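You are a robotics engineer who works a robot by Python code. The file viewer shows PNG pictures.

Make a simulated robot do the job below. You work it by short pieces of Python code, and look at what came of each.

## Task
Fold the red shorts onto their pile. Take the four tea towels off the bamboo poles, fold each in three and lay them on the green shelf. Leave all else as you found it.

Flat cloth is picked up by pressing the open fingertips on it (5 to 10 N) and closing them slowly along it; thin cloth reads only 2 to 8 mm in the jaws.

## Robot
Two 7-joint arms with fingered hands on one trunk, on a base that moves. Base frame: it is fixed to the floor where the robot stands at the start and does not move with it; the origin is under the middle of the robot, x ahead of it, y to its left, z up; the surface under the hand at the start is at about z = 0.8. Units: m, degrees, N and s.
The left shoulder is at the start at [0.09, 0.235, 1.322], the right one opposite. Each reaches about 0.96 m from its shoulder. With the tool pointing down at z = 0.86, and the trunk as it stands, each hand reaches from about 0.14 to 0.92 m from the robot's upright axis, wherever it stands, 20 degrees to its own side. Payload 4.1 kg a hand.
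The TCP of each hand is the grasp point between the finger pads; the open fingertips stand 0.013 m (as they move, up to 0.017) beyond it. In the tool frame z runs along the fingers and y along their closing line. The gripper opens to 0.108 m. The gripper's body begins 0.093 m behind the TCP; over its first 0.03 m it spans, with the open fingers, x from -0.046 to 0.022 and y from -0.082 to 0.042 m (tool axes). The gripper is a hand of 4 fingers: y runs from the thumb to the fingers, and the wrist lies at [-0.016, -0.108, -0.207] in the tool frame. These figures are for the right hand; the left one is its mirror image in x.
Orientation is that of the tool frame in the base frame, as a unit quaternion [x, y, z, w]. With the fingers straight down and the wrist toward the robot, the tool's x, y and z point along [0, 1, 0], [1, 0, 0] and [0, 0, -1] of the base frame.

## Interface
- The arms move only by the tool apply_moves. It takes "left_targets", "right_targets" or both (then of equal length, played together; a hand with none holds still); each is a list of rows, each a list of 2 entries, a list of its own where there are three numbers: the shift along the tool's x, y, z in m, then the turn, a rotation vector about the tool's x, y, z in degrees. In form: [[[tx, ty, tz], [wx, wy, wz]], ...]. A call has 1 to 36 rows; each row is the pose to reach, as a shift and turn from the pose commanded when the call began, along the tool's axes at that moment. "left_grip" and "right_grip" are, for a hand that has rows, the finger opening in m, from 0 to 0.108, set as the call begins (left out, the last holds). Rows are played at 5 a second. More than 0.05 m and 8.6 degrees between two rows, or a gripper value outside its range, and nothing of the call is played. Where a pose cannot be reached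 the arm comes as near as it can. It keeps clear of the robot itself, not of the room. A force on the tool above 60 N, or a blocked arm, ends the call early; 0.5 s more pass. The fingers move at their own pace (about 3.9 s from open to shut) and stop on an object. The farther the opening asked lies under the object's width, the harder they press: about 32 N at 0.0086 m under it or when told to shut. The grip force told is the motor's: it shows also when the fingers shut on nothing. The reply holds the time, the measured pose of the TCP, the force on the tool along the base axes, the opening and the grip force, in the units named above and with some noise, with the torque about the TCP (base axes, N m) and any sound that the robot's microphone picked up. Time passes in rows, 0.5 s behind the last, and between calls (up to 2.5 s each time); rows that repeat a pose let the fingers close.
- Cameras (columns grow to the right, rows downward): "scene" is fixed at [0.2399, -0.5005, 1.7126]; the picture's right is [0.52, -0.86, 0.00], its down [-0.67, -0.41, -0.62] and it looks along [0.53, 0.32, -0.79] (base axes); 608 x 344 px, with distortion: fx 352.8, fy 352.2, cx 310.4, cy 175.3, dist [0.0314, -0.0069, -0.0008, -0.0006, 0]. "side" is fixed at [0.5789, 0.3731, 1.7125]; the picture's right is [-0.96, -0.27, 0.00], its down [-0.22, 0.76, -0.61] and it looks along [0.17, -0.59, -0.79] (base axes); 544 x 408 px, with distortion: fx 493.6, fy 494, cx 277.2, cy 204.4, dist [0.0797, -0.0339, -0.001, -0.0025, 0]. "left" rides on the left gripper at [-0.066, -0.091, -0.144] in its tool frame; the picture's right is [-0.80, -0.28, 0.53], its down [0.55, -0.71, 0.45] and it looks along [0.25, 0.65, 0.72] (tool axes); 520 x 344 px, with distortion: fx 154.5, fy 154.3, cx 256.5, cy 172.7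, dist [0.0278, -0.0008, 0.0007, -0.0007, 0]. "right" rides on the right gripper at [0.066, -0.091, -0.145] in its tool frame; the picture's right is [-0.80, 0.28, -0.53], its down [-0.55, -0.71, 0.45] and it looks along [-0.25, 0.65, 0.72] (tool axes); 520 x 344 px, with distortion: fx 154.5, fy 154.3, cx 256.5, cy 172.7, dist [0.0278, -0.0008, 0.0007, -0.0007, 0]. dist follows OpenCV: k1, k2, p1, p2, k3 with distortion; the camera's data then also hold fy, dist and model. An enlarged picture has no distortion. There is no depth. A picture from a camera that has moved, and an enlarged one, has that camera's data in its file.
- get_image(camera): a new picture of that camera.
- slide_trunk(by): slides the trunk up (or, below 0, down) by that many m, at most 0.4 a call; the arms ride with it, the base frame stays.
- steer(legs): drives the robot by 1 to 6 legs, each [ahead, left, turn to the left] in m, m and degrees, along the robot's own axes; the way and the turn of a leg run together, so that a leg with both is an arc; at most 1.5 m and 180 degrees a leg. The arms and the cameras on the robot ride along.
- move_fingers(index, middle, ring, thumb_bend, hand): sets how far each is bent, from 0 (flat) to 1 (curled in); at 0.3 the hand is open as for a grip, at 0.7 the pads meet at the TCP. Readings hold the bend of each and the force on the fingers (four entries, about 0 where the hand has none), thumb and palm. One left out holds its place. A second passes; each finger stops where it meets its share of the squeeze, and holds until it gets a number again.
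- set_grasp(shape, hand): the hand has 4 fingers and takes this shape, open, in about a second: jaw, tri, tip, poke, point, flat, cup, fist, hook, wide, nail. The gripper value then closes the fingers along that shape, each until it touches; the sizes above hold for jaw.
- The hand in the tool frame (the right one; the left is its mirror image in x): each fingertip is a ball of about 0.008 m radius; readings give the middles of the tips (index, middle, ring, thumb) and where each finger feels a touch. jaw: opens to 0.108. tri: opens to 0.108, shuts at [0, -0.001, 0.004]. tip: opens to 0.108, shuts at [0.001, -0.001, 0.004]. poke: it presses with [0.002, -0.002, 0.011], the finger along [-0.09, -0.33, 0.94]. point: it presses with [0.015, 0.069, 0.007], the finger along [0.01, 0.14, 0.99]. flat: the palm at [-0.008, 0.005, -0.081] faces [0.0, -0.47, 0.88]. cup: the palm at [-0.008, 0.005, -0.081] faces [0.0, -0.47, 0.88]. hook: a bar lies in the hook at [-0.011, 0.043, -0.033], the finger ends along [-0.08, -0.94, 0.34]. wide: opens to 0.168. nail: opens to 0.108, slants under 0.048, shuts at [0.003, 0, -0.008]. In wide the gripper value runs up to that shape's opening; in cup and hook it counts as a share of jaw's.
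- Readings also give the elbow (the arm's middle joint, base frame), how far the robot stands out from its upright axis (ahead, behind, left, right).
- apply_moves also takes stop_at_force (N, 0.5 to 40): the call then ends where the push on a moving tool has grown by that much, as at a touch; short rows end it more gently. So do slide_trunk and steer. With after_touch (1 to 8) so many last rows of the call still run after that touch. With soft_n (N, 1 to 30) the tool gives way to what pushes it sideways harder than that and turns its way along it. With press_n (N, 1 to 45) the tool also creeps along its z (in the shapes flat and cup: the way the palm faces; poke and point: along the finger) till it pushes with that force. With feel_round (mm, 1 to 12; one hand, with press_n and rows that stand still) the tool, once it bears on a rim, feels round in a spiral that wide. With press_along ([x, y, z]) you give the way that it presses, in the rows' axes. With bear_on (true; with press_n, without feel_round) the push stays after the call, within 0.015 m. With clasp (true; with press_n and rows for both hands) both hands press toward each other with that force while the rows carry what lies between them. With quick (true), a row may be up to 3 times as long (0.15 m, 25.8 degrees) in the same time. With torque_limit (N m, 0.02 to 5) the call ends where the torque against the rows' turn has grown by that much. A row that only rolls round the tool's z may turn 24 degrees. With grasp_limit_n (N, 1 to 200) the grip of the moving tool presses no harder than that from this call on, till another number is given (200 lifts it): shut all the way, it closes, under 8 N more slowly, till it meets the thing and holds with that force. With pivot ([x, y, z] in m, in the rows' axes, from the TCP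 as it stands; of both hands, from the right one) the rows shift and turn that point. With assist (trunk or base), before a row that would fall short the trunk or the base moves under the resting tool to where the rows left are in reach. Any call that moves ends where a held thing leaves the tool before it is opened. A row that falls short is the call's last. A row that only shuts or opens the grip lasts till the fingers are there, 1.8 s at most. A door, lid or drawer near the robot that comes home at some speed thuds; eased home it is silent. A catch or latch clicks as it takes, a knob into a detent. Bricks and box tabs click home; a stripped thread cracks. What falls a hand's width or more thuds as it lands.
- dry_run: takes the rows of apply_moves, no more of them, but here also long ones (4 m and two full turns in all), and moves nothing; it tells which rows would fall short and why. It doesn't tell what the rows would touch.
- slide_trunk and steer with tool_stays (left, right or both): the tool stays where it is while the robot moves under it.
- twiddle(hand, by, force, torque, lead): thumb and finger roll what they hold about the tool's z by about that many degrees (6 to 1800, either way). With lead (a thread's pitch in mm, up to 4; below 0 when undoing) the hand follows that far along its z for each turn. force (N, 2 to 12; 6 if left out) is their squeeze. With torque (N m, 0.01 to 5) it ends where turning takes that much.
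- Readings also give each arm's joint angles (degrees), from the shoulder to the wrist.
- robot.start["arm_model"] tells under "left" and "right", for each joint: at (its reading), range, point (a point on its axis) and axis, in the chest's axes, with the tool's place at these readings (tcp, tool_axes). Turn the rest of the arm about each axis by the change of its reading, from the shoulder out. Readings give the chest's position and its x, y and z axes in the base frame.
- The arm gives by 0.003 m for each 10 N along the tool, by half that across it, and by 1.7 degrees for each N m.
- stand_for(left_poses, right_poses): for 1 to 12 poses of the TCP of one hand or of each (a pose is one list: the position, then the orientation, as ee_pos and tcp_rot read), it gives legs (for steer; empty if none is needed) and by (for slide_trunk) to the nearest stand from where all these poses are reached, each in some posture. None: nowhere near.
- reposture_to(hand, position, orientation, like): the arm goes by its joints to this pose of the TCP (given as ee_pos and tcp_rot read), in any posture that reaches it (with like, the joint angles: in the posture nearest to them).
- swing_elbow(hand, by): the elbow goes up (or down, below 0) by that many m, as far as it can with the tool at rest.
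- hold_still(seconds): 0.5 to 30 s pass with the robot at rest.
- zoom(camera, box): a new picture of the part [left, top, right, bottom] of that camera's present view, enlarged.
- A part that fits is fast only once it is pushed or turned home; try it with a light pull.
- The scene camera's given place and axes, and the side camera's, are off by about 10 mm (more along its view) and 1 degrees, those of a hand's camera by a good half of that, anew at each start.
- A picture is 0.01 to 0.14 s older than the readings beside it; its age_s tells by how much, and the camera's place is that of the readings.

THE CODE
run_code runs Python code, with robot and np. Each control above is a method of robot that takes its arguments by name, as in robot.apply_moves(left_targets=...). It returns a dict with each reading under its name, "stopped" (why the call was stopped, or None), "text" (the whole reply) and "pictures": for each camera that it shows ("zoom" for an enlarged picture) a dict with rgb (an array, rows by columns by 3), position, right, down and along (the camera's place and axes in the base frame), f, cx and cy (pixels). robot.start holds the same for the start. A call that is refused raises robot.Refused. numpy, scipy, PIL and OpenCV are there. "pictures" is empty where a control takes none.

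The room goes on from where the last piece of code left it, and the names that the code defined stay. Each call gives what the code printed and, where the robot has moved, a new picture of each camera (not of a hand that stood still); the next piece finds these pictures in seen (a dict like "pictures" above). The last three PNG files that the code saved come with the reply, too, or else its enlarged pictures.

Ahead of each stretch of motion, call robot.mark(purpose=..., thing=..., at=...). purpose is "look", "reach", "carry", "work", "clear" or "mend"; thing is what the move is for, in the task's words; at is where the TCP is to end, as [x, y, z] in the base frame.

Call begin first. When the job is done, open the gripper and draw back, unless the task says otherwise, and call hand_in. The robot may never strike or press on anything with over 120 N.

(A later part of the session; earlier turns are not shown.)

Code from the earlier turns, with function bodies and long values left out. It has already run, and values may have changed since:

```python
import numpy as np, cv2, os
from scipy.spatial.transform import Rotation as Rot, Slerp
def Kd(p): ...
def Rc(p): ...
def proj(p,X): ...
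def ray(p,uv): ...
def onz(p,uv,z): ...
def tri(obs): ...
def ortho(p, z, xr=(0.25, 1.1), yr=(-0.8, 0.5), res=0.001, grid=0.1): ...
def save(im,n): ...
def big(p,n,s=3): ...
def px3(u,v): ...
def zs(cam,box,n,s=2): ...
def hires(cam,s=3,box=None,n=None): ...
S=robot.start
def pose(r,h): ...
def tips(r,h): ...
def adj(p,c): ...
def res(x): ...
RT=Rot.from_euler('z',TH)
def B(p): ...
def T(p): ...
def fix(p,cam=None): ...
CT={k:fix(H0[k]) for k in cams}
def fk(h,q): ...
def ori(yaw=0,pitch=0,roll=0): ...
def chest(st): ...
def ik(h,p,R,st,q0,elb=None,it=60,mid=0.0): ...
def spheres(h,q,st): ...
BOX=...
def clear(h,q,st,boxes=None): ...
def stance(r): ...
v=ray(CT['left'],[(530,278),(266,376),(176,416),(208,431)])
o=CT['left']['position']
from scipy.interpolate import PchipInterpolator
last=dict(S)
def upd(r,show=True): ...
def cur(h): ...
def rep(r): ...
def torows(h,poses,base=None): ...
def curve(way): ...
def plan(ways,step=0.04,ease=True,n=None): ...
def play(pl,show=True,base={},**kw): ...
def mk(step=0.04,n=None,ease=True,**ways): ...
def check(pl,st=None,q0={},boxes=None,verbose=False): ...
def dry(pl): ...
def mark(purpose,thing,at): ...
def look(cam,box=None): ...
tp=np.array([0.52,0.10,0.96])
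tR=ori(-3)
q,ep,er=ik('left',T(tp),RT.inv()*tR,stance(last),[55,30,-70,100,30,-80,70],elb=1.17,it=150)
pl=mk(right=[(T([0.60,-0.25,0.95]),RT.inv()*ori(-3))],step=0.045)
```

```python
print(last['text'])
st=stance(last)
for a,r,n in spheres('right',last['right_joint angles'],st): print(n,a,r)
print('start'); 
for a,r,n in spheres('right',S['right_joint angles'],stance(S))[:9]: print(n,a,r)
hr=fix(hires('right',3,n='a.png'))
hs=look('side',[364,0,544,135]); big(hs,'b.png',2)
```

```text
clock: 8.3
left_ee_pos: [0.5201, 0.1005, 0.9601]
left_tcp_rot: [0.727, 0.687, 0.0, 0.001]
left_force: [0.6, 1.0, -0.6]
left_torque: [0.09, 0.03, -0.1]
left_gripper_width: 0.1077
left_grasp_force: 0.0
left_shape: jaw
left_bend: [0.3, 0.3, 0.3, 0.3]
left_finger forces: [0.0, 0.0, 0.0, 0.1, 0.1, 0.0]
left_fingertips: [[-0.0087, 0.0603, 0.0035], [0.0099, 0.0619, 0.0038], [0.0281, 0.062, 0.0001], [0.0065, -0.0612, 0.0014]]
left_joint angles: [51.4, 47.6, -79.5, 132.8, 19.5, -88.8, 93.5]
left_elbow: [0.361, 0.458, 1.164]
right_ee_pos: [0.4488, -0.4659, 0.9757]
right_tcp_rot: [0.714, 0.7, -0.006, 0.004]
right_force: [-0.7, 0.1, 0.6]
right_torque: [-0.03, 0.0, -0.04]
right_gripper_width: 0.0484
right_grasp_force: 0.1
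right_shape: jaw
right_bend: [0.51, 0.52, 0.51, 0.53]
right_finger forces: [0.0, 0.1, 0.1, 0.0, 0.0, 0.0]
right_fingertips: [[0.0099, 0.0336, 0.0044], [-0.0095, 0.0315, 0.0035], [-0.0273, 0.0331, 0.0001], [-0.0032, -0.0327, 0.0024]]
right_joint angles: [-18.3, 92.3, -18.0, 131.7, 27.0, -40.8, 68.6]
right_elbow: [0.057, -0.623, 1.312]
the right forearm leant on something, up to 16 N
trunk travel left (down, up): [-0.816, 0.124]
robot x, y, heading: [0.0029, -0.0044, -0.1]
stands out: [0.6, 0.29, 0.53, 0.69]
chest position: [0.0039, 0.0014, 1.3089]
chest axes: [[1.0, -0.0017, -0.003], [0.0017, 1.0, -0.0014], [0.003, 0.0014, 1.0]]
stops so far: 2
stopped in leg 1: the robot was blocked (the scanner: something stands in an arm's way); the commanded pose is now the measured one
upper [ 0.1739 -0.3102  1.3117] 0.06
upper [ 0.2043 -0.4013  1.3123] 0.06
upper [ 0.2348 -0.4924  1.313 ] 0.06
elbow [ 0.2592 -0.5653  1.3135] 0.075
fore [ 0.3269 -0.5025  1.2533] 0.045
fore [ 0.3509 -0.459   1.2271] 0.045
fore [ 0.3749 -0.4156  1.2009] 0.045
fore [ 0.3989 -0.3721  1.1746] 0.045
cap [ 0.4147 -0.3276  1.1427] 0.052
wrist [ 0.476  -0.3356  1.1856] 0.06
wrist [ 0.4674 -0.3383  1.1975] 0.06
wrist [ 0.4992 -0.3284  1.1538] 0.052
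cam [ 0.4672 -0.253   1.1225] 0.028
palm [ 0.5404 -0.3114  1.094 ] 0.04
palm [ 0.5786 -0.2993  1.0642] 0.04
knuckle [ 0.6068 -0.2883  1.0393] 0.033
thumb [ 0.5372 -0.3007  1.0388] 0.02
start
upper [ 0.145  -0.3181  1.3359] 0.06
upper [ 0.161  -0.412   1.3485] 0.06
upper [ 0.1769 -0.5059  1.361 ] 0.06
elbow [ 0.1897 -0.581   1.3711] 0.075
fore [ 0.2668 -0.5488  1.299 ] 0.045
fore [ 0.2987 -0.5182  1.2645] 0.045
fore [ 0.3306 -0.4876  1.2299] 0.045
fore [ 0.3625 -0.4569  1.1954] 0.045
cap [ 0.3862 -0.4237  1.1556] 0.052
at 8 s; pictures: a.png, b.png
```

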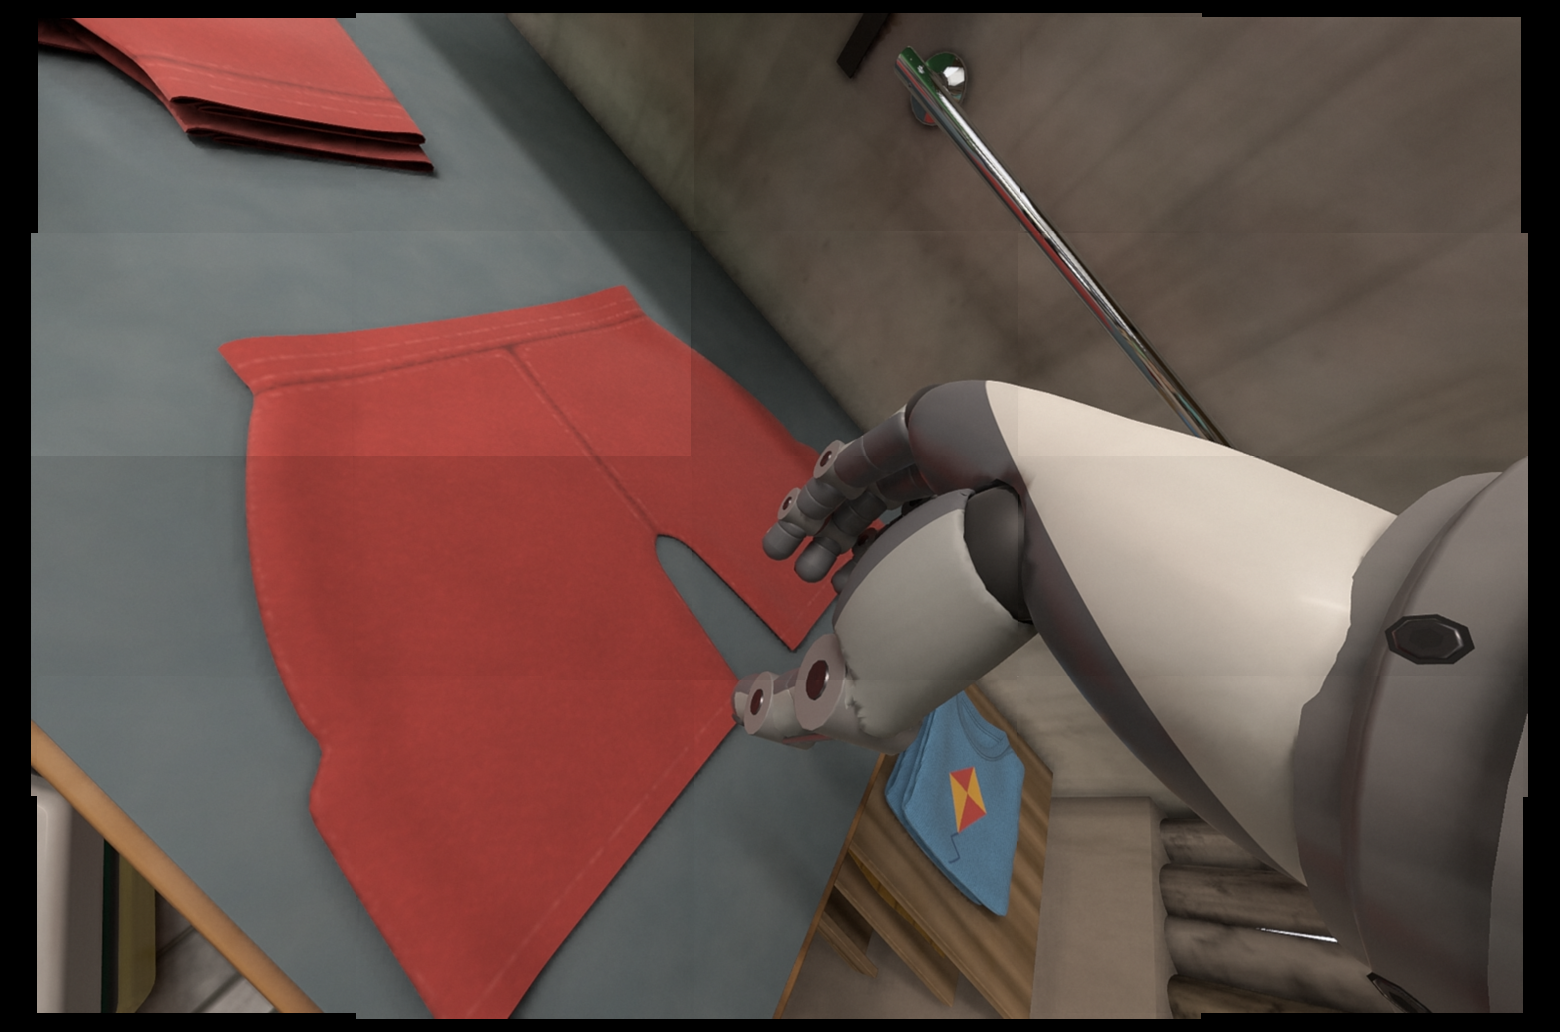

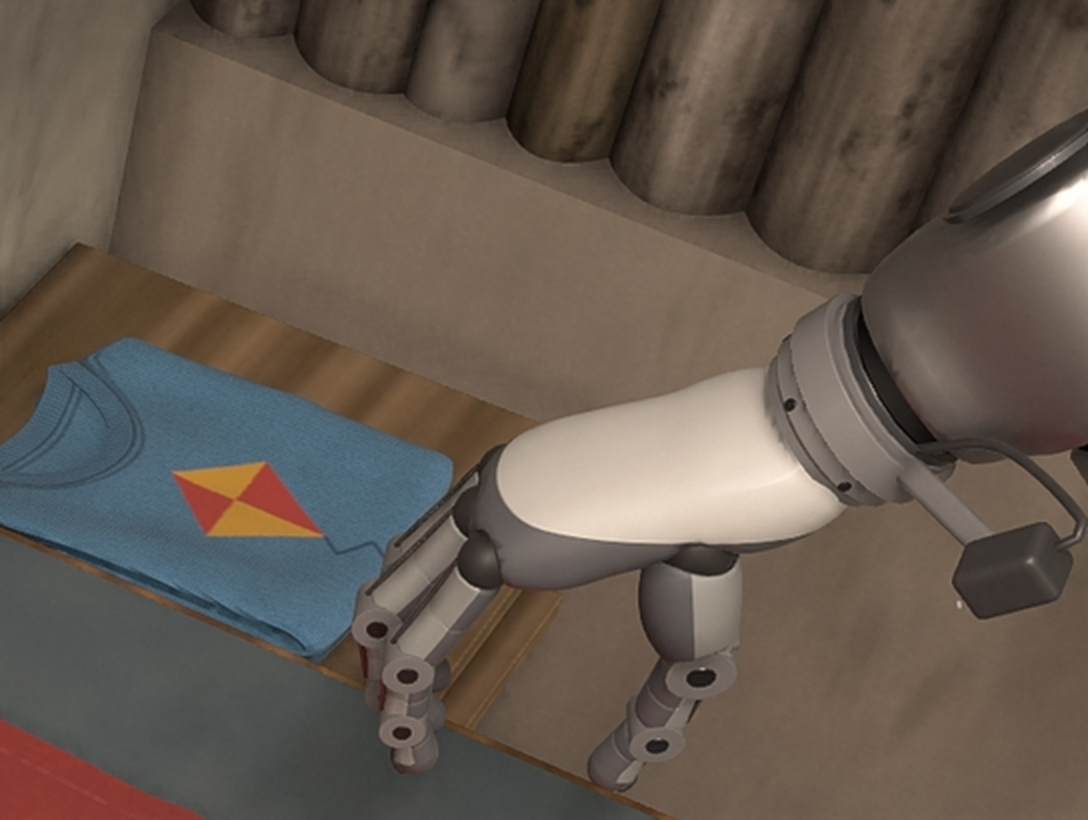

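```python
print([ (k,last[k]) for k in last if k not in S])
STD=set(k for k in S.keys())
def rep(r):
    print('t',r.get('clock'),'| stance',np.round(stance(last),3))
    for h in('left','right'):
        if h+'_ee_pos' in r:
            p,R=cur(h); print(' ',h,p,'z',np.round(R.apply([0,0,1]),2),'y',np.round(R.apply([0,1,0]),2),'F',np.round(T(last[h+'_force']),1),'w',last[h+'_gripper_width'],'g',last[h+'_grasp_force'],'ff',last[h+'_finger forces'],'q',np.round(last[h+'_joint angles']),'elb',np.round(T(last[h+'_elbow']),2))
    extra=[l for l in r['text'].split('\n') if l.split(':')[0] not in STD]
    if extra: print('  ',extra)
def camat(h,p,R):
    m=1 if h=='right' else -1
    return dict(position=np.array(p)+R.apply([.066*m,-.091,-.145]),right=R.apply([-.8,.28*m,-.53*m]),down=R.apply([-.55*m,-.71,.45]),along=R.apply([-.25*m,.65,.72]),f=154.5,cx=256.5,cy=172.7)
for yaw,pitch in [(-40,0),(-60,0),(-40,30),(-60,30),(-40,50),(-20,50),(-70,45)]:
    p=(0.50,0.10,1.05); c=camat('left',p,ori(yaw,pitch))
    q,ep,er=ik('left',p,ori(yaw,pitch),stance(last),last['left_joint angles'],it=100)
    print(yaw,pitch,np.round(proj(c,[(0.3,-0.62,1.3),(0.3,-0.9,1.7),(0.0,-0.7,1.3),(0.85,0,1.45)])).tolist(),np.round(q),round(ep,3))
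```

```text
[("right joints allow a turn about the tool's z of", [110.0, -30.0]), ('the right forearm leant on something, up to 55 N', ''), ('stops so far', 2), ('stopped in row 5 (right hand)', 'the arm was blocked; the commanded pose is now the measured one'), ('the right forearm leant on something, up to 16 N', ''), ('stopped in leg 1', "the robot was blocked (the scanner: something stands in an arm's way); the commanded pose is now the measured one")]
-40 0 [[nan, nan], [nan, nan], [nan, nan], [nan, nan]] [ 74.  38. -81. 126.  48. -59.  52.] 0.0
-60 0 [[nan, nan], [nan, nan], [nan, nan], [nan, nan]] [ 82.  41. -87. 122.  65. -42.  27.] 0.0
-40 30 [[nan, nan], [nan, nan], [nan, nan], [122.0, 55.0]] [ 56.  45. -83. 126.  -2. -37.  70.] 0.0
-60 30 [[354.0, -47.0], [305.0, -156.0], [nan, nan], [71.0, 78.0]] [ 65.  49. -89. 120.  16. -10.  53.] 0.0
-40 50 [[486.0, -108.0], [nan, nan], [nan, nan], [182.0, 102.0]] [ 35.  41. -69. 116. -43. -17.  91.] 0.0
-20 50 [[nan, nan], [nan, nan], [nan, nan], [211.0, 82.0]] [ 46.  38. -88. 121. -46. -57.  98.] 0.0
-70 45 [[330.0, 49.0], [293.0, 2.0], [413.0, -21.0], [106.0, 114.0]] [ 54.  46. -80. 107.  -1.  17.  60.] 0.0
at 8 s; pictures: none, as the robot has not moved
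```

```python
p=(0.50,0.08,1.08); R=ori(-82,62)
c=camat('left',p,R); print(np.round(proj(c,[(0.3,-0.62,1.3),(0.3,-0.9,1.7),(0.0,-0.7,1.3),(0.85,0,1.45)])).tolist())
pl=mk(left=[(p,R)],step=0.04); check(pl,verbose=True); dry(pl)
```

```text
[[325.0, 120.0], [294.0, 90.0], [383.0, 82.0], [122.0, 146.0]]
left 0 [0.459 0.261 0.964] [ 51.  48. -80. 133.  17. -85.  92.] 0.0 (np.float64(0.192), 'knuckle', 'table', 0)
left 1 [0.461 0.25  0.972] [ 50.  50. -80. 134.  14. -78.  90.] 0.0 (np.float64(0.2), 'knuckle', 'table', 1)
left 2 [0.464 0.238 0.979] [ 49.  51. -80. 134.  10. -71.  88.] 0.0 (np.float64(0.208), 'knuckle', 'table', 2)
left 3 [0.466 0.227 0.986] [ 47.  52. -79. 134.   7. -64.  86.] 0.0 (np.float64(0.215), 'knuckle', 'table', 3)
left 4 [0.469 0.216 0.993] [ 46.  53. -78. 133.   4. -56.  84.] 0.0 (np.float64(0.219), 'thumb', 'table', 4)
left 5 [0.472 0.205 1.   ] [ 45.  54. -78. 131.   2. -48.  83.] 0.0 (np.float64(0.222), 'thumb', 'table', 5)
left 6 [0.474 0.194 1.007] [ 43.  55. -77. 130.  -0. -40.  81.] 0.0 (np.float64(0.225), 'knuckle', 'shelf', 6)
left 7 [0.477 0.182 1.015] [ 42.  54. -75. 127.  -2. -31.  79.] 0.0 (np.float64(0.223), 'knuckle', 'shelf', 7)
left 8 [0.479 0.171 1.022] [ 41.  54. -74. 125.  -4. -23.  78.] 0.0 (np.float64(0.221), 'knuckle', 'shelf', 8)
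left 9 [0.482 0.16  1.029] [ 40.  53. -72. 122.  -5. -14.  76.] 0.0 (np.float64(0.218), 'knuckle', 'shelf', 9)
left 10 [0.484 0.149 1.036] [ 40.  51. -71. 119.  -6.  -6.  74.] 0.0 (np.float64(0.213), 'cap', 'table', 10)
left 11 [0.487 0.138 1.043] [ 40.  50. -70. 115.  -6.   2.  72.] 0.0 (np.float64(0.201), 'cap', 'table', 11)
left 12 [0.489 0.126 1.05 ] [ 40.  48. -70. 111.  -6.  10.  70.] 0.0 (np.float64(0.191), 'cap', 'table', 12)
left 13 [0.492 0.115 1.057] [ 41.  45. -69. 107.  -6.  18.  67.] 0.0 (np.float64(0.181), 'cap', 'table', 13)
left 14 [0.495 0.104 1.065] [ 43.  43. -70. 103.  -5.  26.  65.] 0.0 (np.float64(0.174), 'cap', 'table', 14)
left 15 [0.497 0.093 1.072] [ 45.  40. -70.  98.  -5.  34.  63.] 0.0 (np.float64(0.169), 'cap', 'table', 15)
left 16 [0.499 0.084 1.077] [ 46.  38. -70.  95.  -5.  39.  62.] 0.0 (np.float64(0.166), 'cap', 'table', 16)
left 17 [0.5  0.08 1.08] [ 47.  37. -71.  93.  -4.  42.  61.] 0.0 (np.float64(0.165), 'cap', 'table', 17)
left 18 rows; least room (np.float64(0.165), 'cap', 'table', 17) err 0.0 end q [ 47.  37. -71.  93.  -4.  42.  61.]
every row is in reach
left fingertips at the last pose, as now bent (base frame): [[0.483, -0.123, 1.132], [0.501, -0.127, 1.133], [0.52, -0.127, 1.135], [0.51, -0.068, 1.025]]
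at 8 s; pictures: scene, side
```

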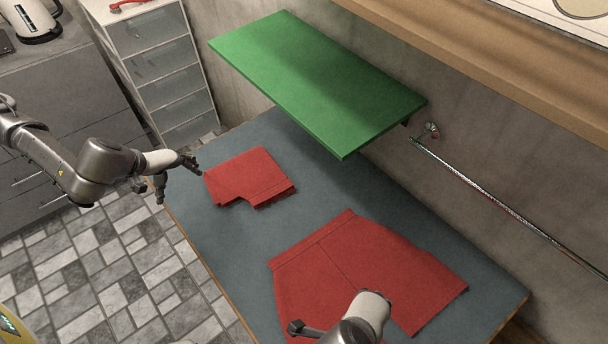

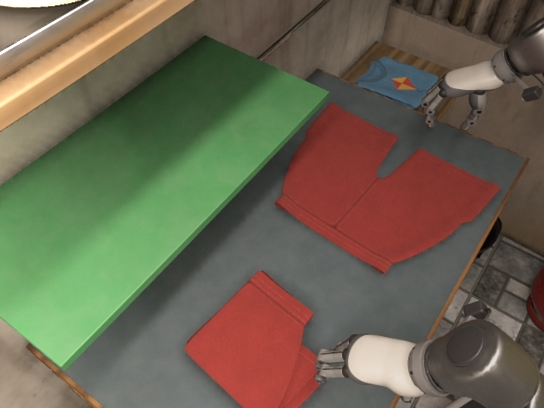

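```python
mark('look','what the right forearm met',p)
play(pl,left_grip=0.05)
L1=fix(hires('left',3,n='a.png'))
```

```text
t 12.9 | stance [ 0.003  0.003 19.3    1.31 ]
  left [0.5008 0.0778 1.0798] z [ 0.13 -0.88 -0.47] y [ 0.07 -0.46  0.88] F [-2.  -1.9 -2.4] w 0.0503 g 0.0 ff [0.1, 0.1, 0.0, 0.1, 0.0, 0.1] q [ 47.  37. -71.  94.  -4.  42.  60.] elb [0.21 0.5  1.11]
  right [ 0.5783 -0.2905  0.9759] z [ 0.01 -0.02 -1.  ] y [0.95 0.31 0.  ] F [-0.4  0.1 -0.3] w 0.0484 g 0.0 ff [0.1, 0.1, 0.0, 0.1, 0.1, 0.0] q [-18.  92. -18. 132.  27. -41.  68.] elb [ 0.26 -0.57  1.31]
   ["left joints allow a turn about the tool's z of: [360.0, -190.0]", 'the right forearm leant on something, up to 21 N', 'stops so far: 2']
at 13 s; pictures: scene, left, side, a.png
```

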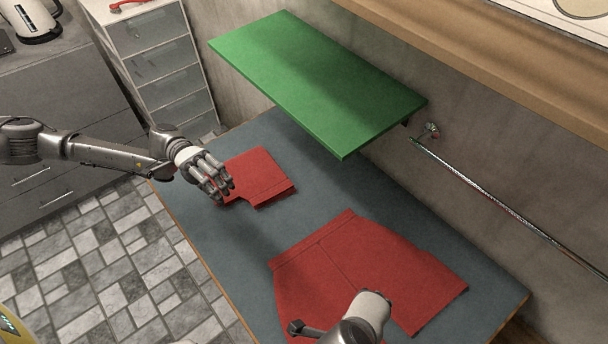

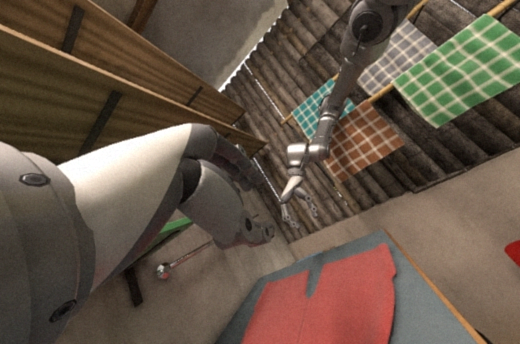

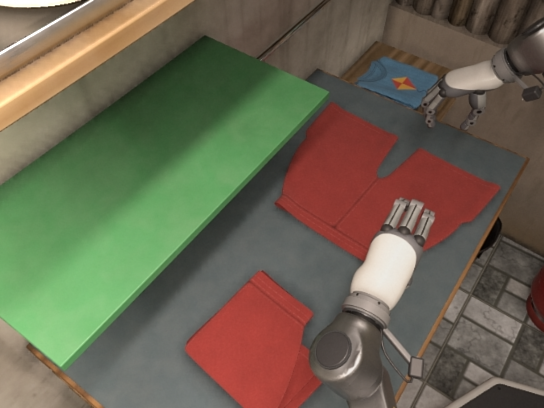

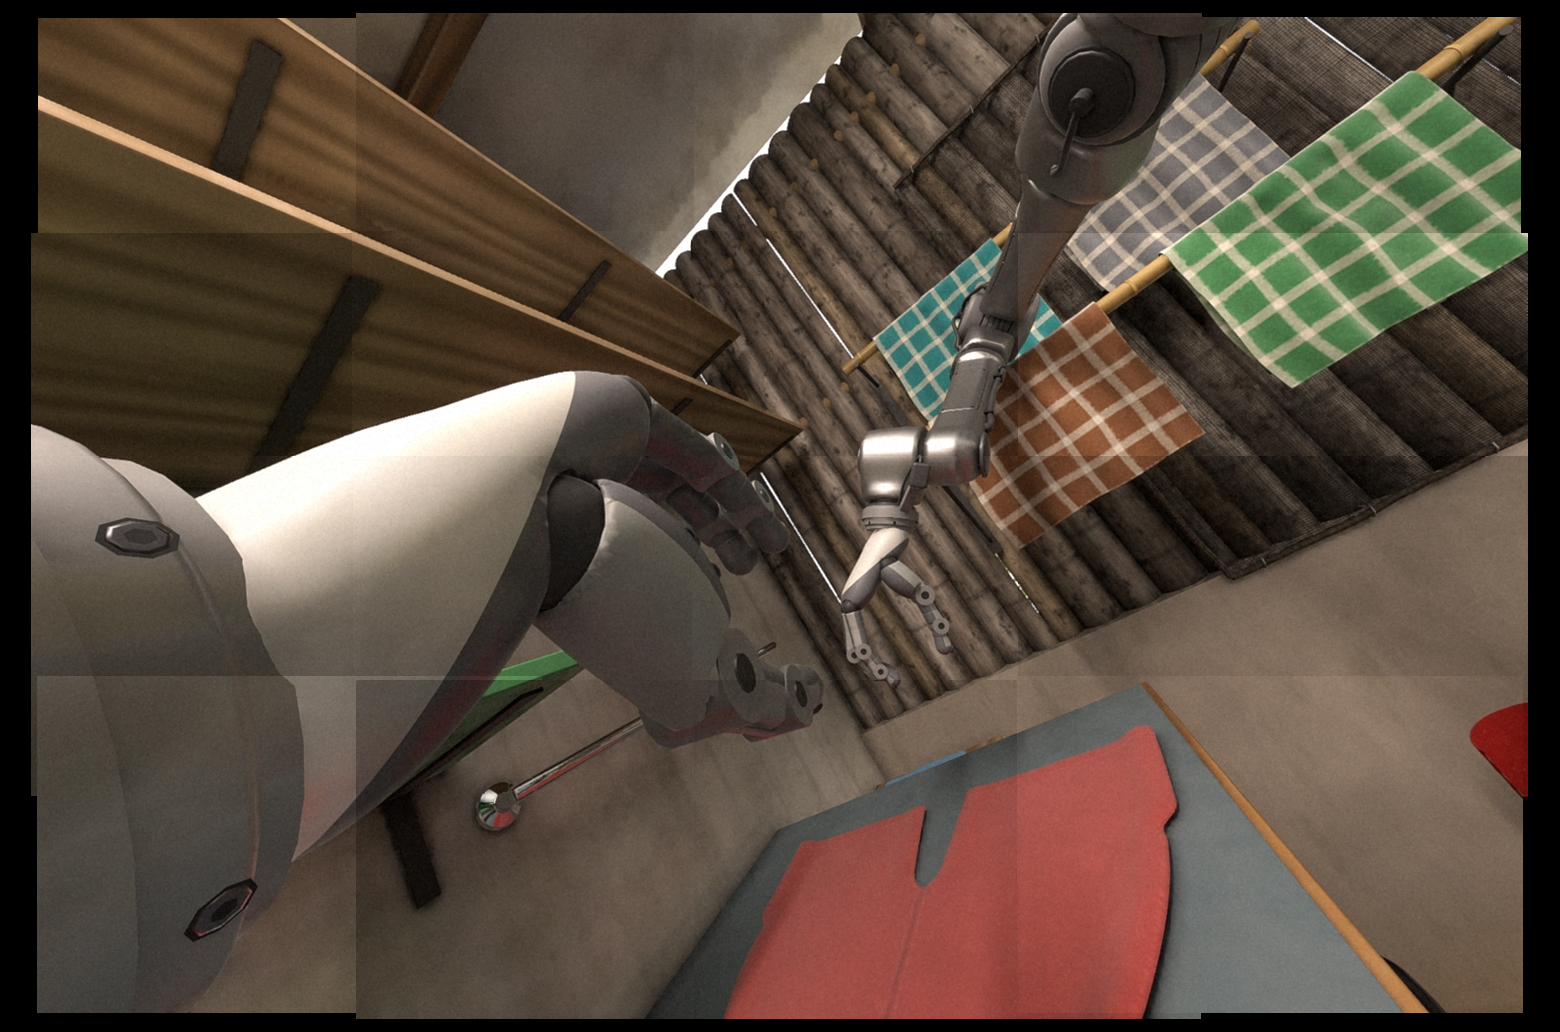

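```python
def orthov(p,v,ur=(-0.5,1.05),zr=(0.75,1.85),res=0.001,grid=0.1):
    us=np.arange(ur[1],ur[0],-res); zs=np.arange(zr[1],zr[0],-res)
    U,Z=np.meshgrid(us,zs); uv=proj(p,np.c_[U.ravel(),np.full(U.size,v),Z.ravel()])
    uv=np.nan_to_num(uv,nan=-10).astype(np.float32).reshape(U.shape+(2,))
    im=cv2.remap(np.ascontiguousarray(p['rgb']),uv[...,0],uv[...,1],cv2.INTER_CUBIC); ov=im.copy()
    if not grid: return im
    for z in np.arange(np.ceil(zr[0]/grid)*grid,zr[1],grid):
        r=int(round((zr[1]-z)/res)); cv2.line(ov,(0,r),(im.shape[1],r),(255,255,0),1)
        for I in(im,ov): cv2.putText(I,f'{z:.2f}',(2,r-2),0,0.45,(255,255,0),1)
    for u in np.arange(np.ceil(ur[0]/grid)*grid,ur[1],grid):
        c=int(round((ur[1]-u)/res)); cv2.line(ov,(c,0),(c,im.shape[0]),(255,255,0),1)
        for I in(im,ov): cv2.putText(I,f'{u:.2f}',(c+2,12),0,0.45,(255,255,0),1)
    return cv2.addWeighted(im,0.7,ov,0.3,0)
def onv(p,uv,v):
    d=ray(p,uv); o=np.array(p['position']); t=(v-o[1])/d[:,1]; return o+d*t[:,None]
L1z=fix(hires('left',6,[270,0,520,200],n='b.png'))
save(orthov(L1,-0.64),'a.png')
print(L1['position'])
print('wall top corner',tri([(L1,np.array((865.,731))),(CT['side'],np.array((1164.,22)))]))
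print('upper shelf front edge',onz(L1,[(40,98),(806,424)],1.42),onz(L1,[(40,98),(806,424)],1.5))
```

```text
[0.4168 0.2348 1.0674]
wall top corner (array([ 1.0198, -0.9653,  0.7606]), [4.5, 10.5])
upper shelf front edge [[ 0.6237  0.195   1.42  ]
 [ 0.6176 -0.659   1.42  ]] [[ 0.6706  0.1859  1.5   ]
 [ 0.6632 -0.8619  1.5   ]]
at 13 s; pictures: b.png, a.png
```

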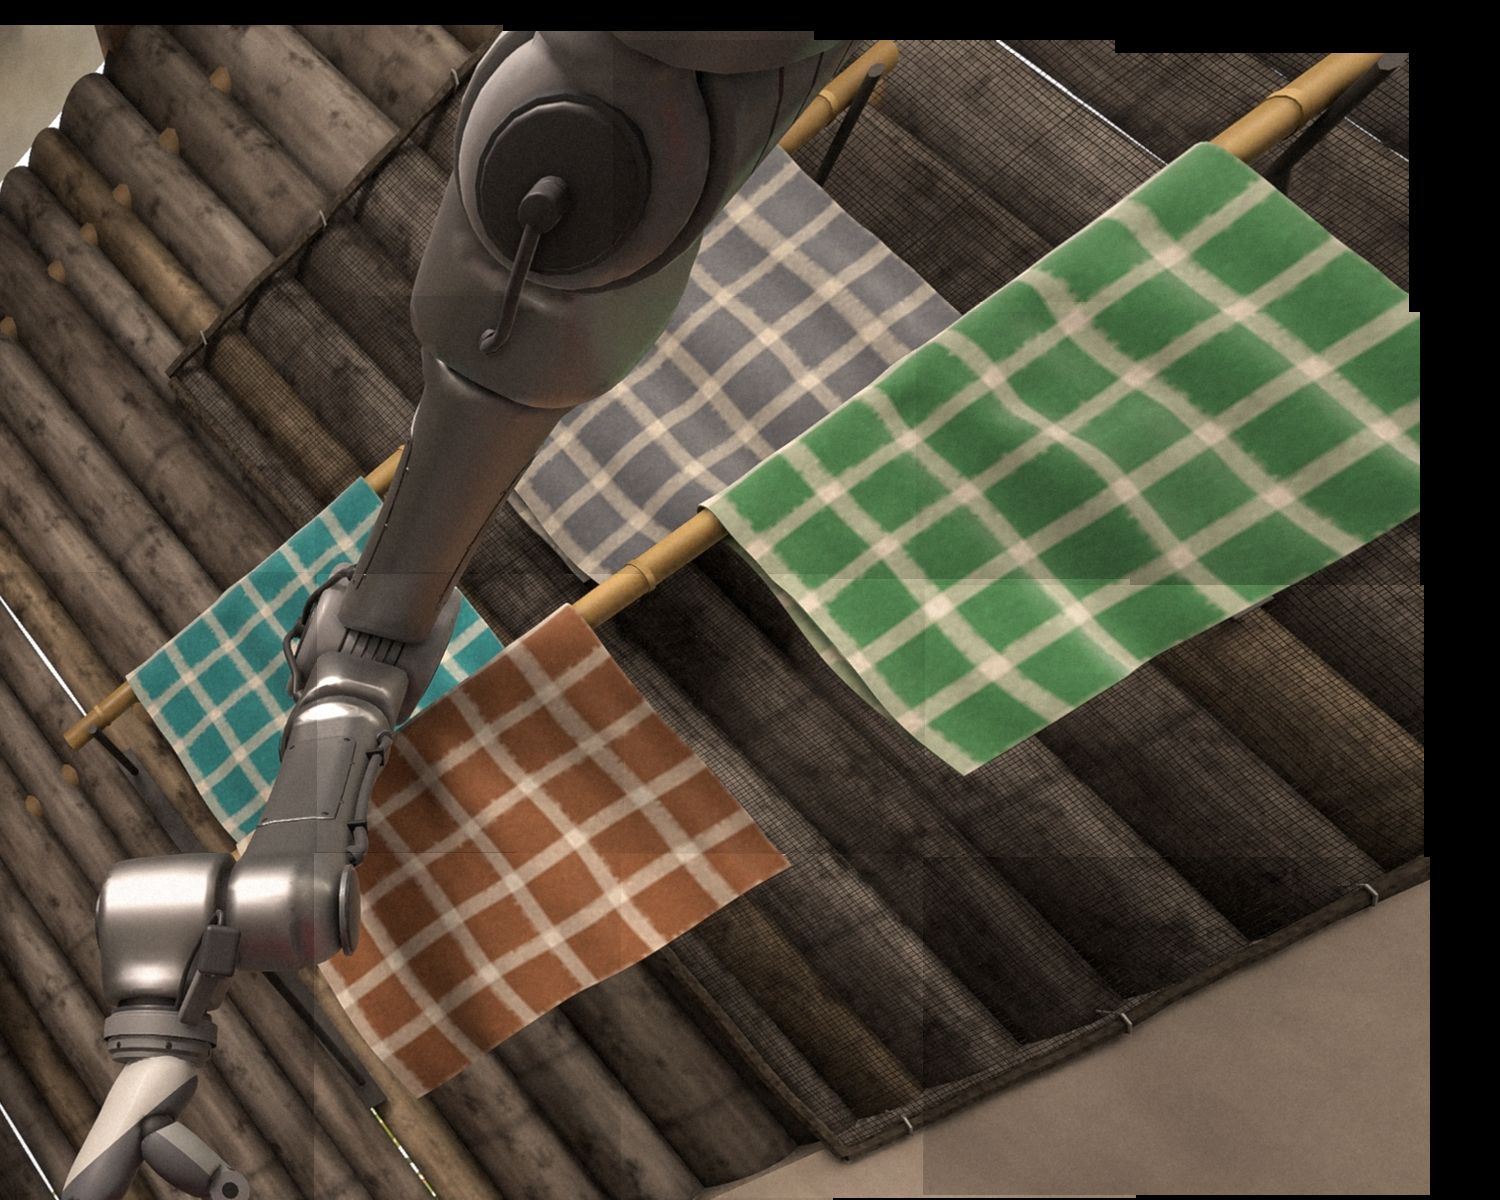

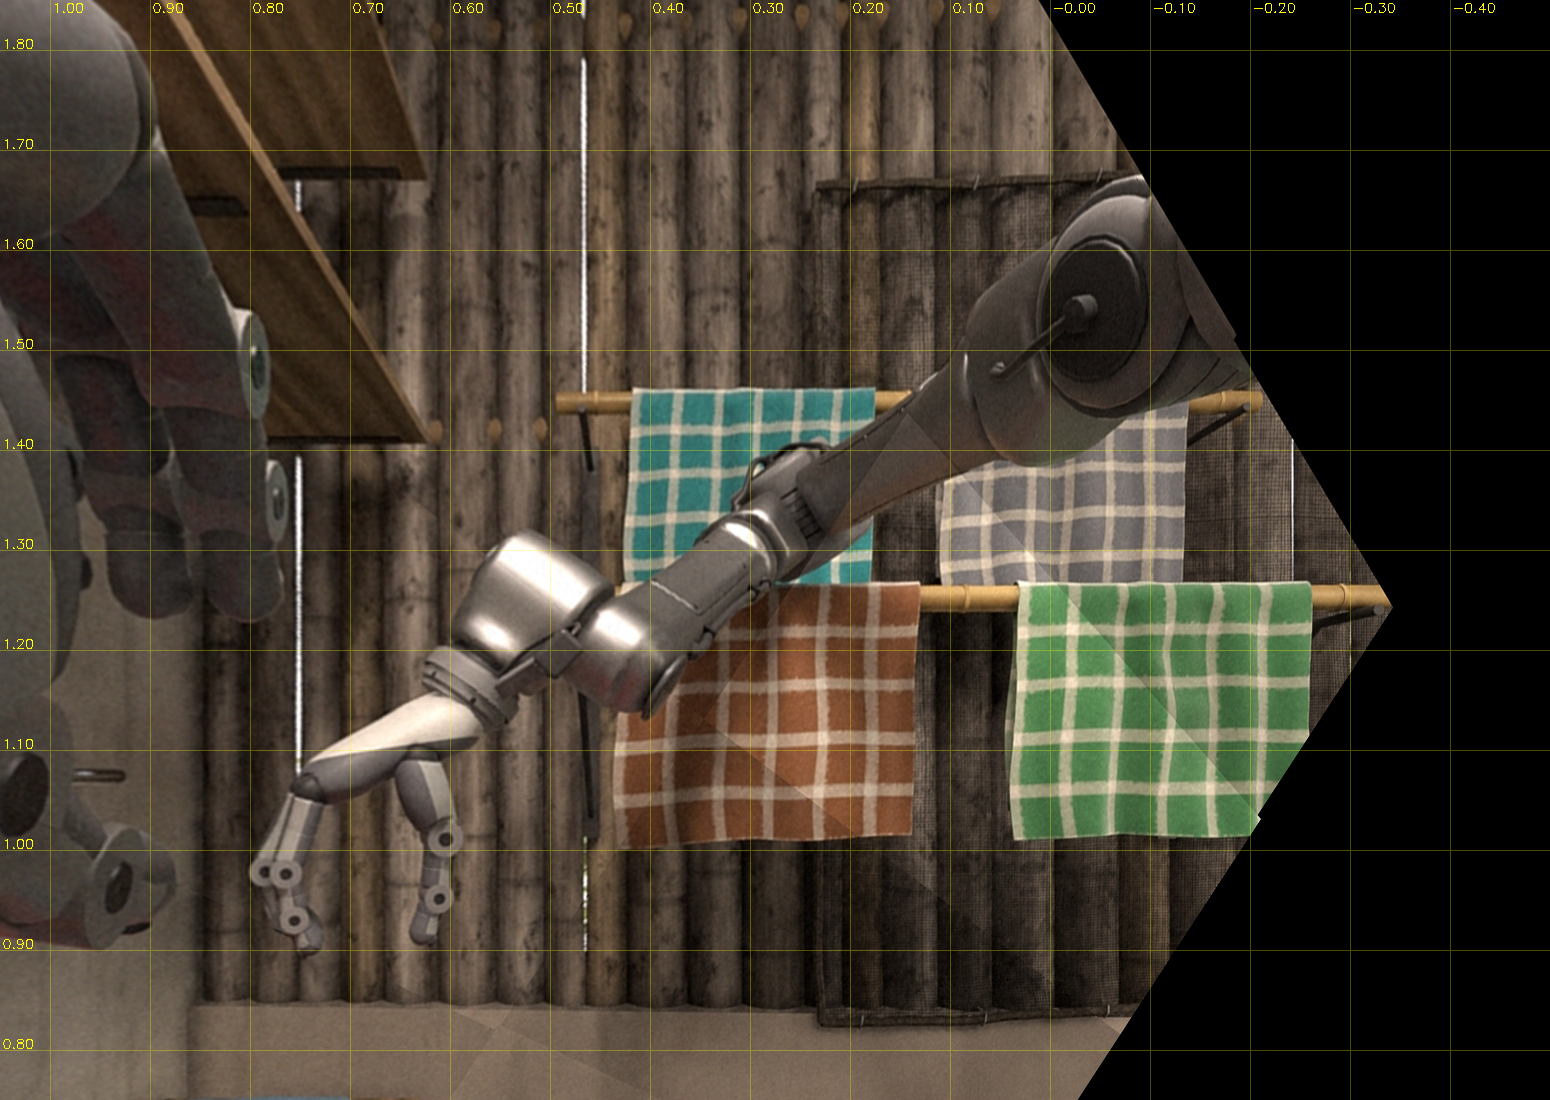

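```python
BOX.update({'pole1':([-.40,-.66,0.99],[.52,-.585,1.27]),'pole2':([-.40,-.85,1.25],[.52,-.74,1.56]),'upshelf':([.665,-.9,1.49],[1.02,.9,1.54]),'side':([-2,-2,0],[2,-.92,3])})
q=np.array(S['right_joint angles']); p0,R0=T(S['right_ee_pos']),RT.inv()*Rot.from_quat(S['right_tcp_rot'])
for s in np.linspace(0,1,6): q,_,_=ik('right',p0+(cur('right')[0]-p0)*s,R0,stance(S),q)
print('predicted',np.round(q),'real',last['right_joint angles'])
def ride(h,st):
    c,Rch=chest(st); t,Rm,_,_=fk(h,last[h+'_joint angles']); return c+Rch.apply(t),Rch*Rot.from_matrix(Rm)
GL=np.array([0.822,-0.03,0.815]); GR=np.array([0.895,-0.35,0.815])
for st in [(0.09,0.13,0,1.31),(0.09,0.13,0,1.23),(0.09,0.07,0,1.25)]:
    print(st,[clear(h,last[h+'_joint angles'],st) for h in('left','right')],ride('left',st)[0],ride('right',st)[0])
    w={'left':[ride('left',st),((0.66,0.0,0.89),ori(-12,10)),((0.78,-0.03,0.845),ori(-8)),(GL,ori(-8))],
       'right':[ride('right',st),((0.75,-0.32,0.90),ori(-5)),((0.87,-0.35,0.86),ori(-5)),(GR,ori(-5))]}
    q=check(plan(w),st)
    w={'left':[(GL,ori(-8)),((0.78,-0.03,0.86),ori(-8,3)),((0.69,-0.025,0.92),ori(-8,10)),((0.60,-0.02,0.90),ori(-8,20)),((0.545,-0.015,0.83),ori(-8,30))],
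       'right':[(GR,ori(-5)),((0.82,-0.35,0.90),ori(-5,3)),((0.67,-0.34,0.98),ori(-5,10)),((0.52,-0.33,0.93),ori(-5,20)),((0.44,-0.325,0.83),ori(-5,30))]}
    q=check(plan(w),st,q)
    for h in q: print('  ',h,'elbow',spheres(h,q[h],st)[3][0], clear(h,q[h],st,['pole1']))
```

```text
predicted [-16.  95. -22. 131.  26. -37.  71.] real [-18.3, 92.2, -18.1, 131.7, 26.9, -40.8, 68.5]
(0.09, 0.13, 0, 1.31) [(np.float64(0.044), 'wrist', 'shelf'), (np.float64(0.029), 'elbow', 'pole1')] [0.5817 0.0385 1.0834] [ 0.5335 -0.3342  0.9793]
left 21 rows; least room (np.float64(0.036), 'wrist', 'shelf', 18) err 0.0 end q [ 63. -14. -72.  25.  26. -45.  65.]
right 21 rows; least room (np.float64(0.021), 'elbow', 'pole1', 3) err 0.0 end q [ 53.  34. -52.  27.  67. -32.   5.]
left 16 rows; least room (np.float64(0.035), 'wrist', 'shelf', 1) err 0.0 end q [ 32.   6. -94.  89. -36. -87. 100.]
right 16 rows; least room (np.float64(0.033), 'elbow', 'pole1', 8) err 0.0 end q [-40.  29.  -1. 110. -36.  -4.  65.]
   left elbow [0.3645 0.3614 0.9836] (np.float64(0.504), 'cam', 'pole1')
   right elbow [-0.0753 -0.2729  1.0471] (np.float64(0.203), 'wrist', 'pole1')
(0.09, 0.13, 0, 1.23) [(np.float64(0.088), 'cap', 'table'), (np.float64(0.019), 'elbow', 'pole1')] [0.5817 0.0385 1.0034] [ 0.5335 -0.3342  0.8993]
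left 21 rows; least room (np.float64(0.036), 'wrist', 'shelf', 18) err 0.0 end q [ 66.  -2. -75.  51.  30. -60.  70.]
right 21 rows; least room (np.float64(0.019), 'elbow', 'pole1', 0) err 0.0 end q [ 49.  45. -48.  52.  55. -43.  21.]
left 16 rows; least room (np.float64(0.035), 'wrist', 'shelf', 1) err 0.0 end q [  48.    7. -101.  103.  -22. -102.  105.]
right 16 rows; least room (np.float64(0.02), 'elbow', 'pole1', 8) err 0.0 end q [-45.  40.  -1. 123. -30. -14.  68.]
   left elbow [0.4472 0.3502 0.9695] (np.float64(0.504), 'cam', 'pole1')
   right elbow [-0.0861 -0.3282  1.0218] (np.float64(0.182), 'elbow', 'pole1')
(0.09, 0.07, 0, 1.25) [(np.float64(0.083), 'wrist', 'shelf'), (np.float64(-0.041), 'elbow', 'pole1')] [ 0.5817 -0.0215  1.0234] [ 0.5335 -0.3942  0.9193]
left 21 rows; least room (np.float64(0.036), 'wrist', 'shelf', 18) err 0.0 end q [ 62.   7. -74.  61.  27. -60.  71.]
right 21 rows; least room (np.float64(-0.041), 'elbow', 'pole1', 0) err 0.0 end q [ 47.  42. -49.  57.  46. -45.  32.]
left 16 rows; least room (np.float64(0.035), 'wrist', 'shelf', 1) err 0.0 end q [  42.   16. -100.  108.  -29.  -98.  103.]
right 16 rows; least room (np.float64(-0.03), 'elbow', 'pole1', 9) err 0.0 end q [-43.  39. -10. 123. -47. -20.  80.]
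   left elbow [0.4242 0.3553 0.9704] (np.float64(0.504), 'cam', 'pole1')
   right elbow [-0.0787 -0.3803  1.0266] (np.float64(0.13), 'elbow', 'pole1')
at 13 s; pictures: none, as the robot has not moved
```

```python
mark('mend','right elbow off the bamboo pole',[0.53,-0.32,0.976])
r=upd(robot.steer(legs=[[0,0.07,0],[0.115,0.052,-19.3]]))
print(r['text'][-400:])
```

```text
t 15.4 | stance [0.087 0.134 0.2   1.31 ]
  left [0.5823 0.0455 1.0795] z [-0.16 -0.87 -0.47] y [-0.09 -0.46  0.88] F [-2.8 -1.1 -2.5] w 0.0503 g 0.1 ff [0.0, 0.0, 0.0, 0.0, 0.1, 0.1] q [ 47.  37. -71.  94.  -4.  42.  60.] elb [0.44 0.55 1.11]
  right [ 0.5364 -0.3275  0.9743] z [-0.   -0.01 -1.  ] y [ 1.   -0.01 -0.  ] F [ 0.2 -0.9  0.9] w 0.0484 g 0.0 ff [0.1, 0.0, 0.0, 0.0, 0.0, 0.1] q [-18.  92. -18. 132.  27. -41.  68.] elb [ 0.14 -0.49  1.31]
   ['the right forearm leant on something, up to 55 N', 'hardest press of base, trunk or arm so far: 40 N', 'stops so far: 2']
ow: [-0.025, -0.507, 1.312]
the right forearm leant on something, up to 55 N
trunk travel left (down, up): [-0.817, 0.123]
robot x, y, heading: [0.1222, 0.1025, -19.2]
stands out: [0.62, 0.29, 0.48, 0.7]
chest position: [0.1268, 0.0975, 1.3098]
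chest axes: [[0.9458, -0.3247, -0.0041], [0.3247, 0.9458, 0.0016], [0.0034, -0.0028, 1.0]]
hardest press of base, trunk or arm so far: 40 N
stops so far: 2
at 15 s; hardest press of base, trunk or arm so far: 40 N; pictures: scene, right, left, side
```

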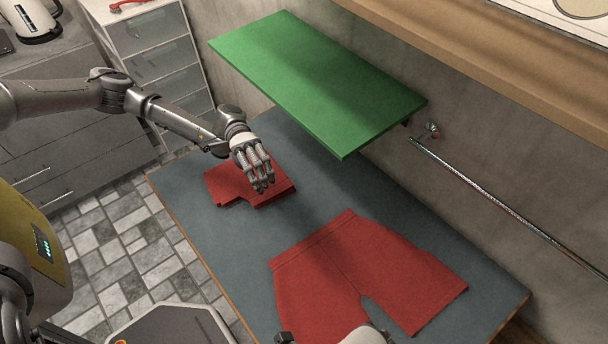

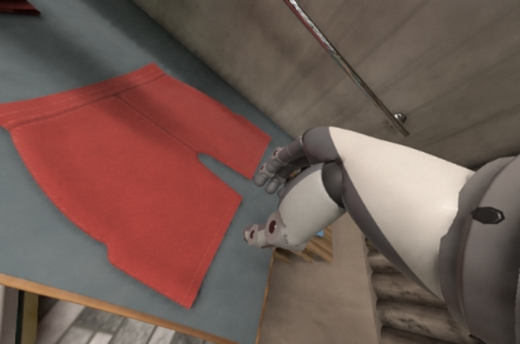

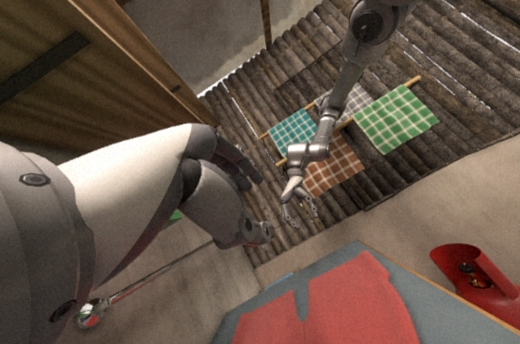

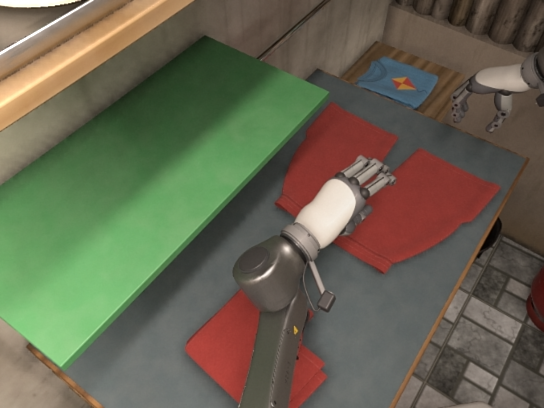

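```python
L2z=fix(hires('left',6,[245,55,455,215],n='b.png'))
save(orthov(L2z,-0.62,(-0.45,0.65),(0.9,1.6),0.0008),'a.png')
print(L2z['position'])
```

```text
[0.5536 0.2214 1.0677]
at 15 s; hardest press of base, trunk or arm so far: 40 N; pictures: b.png, a.png
```

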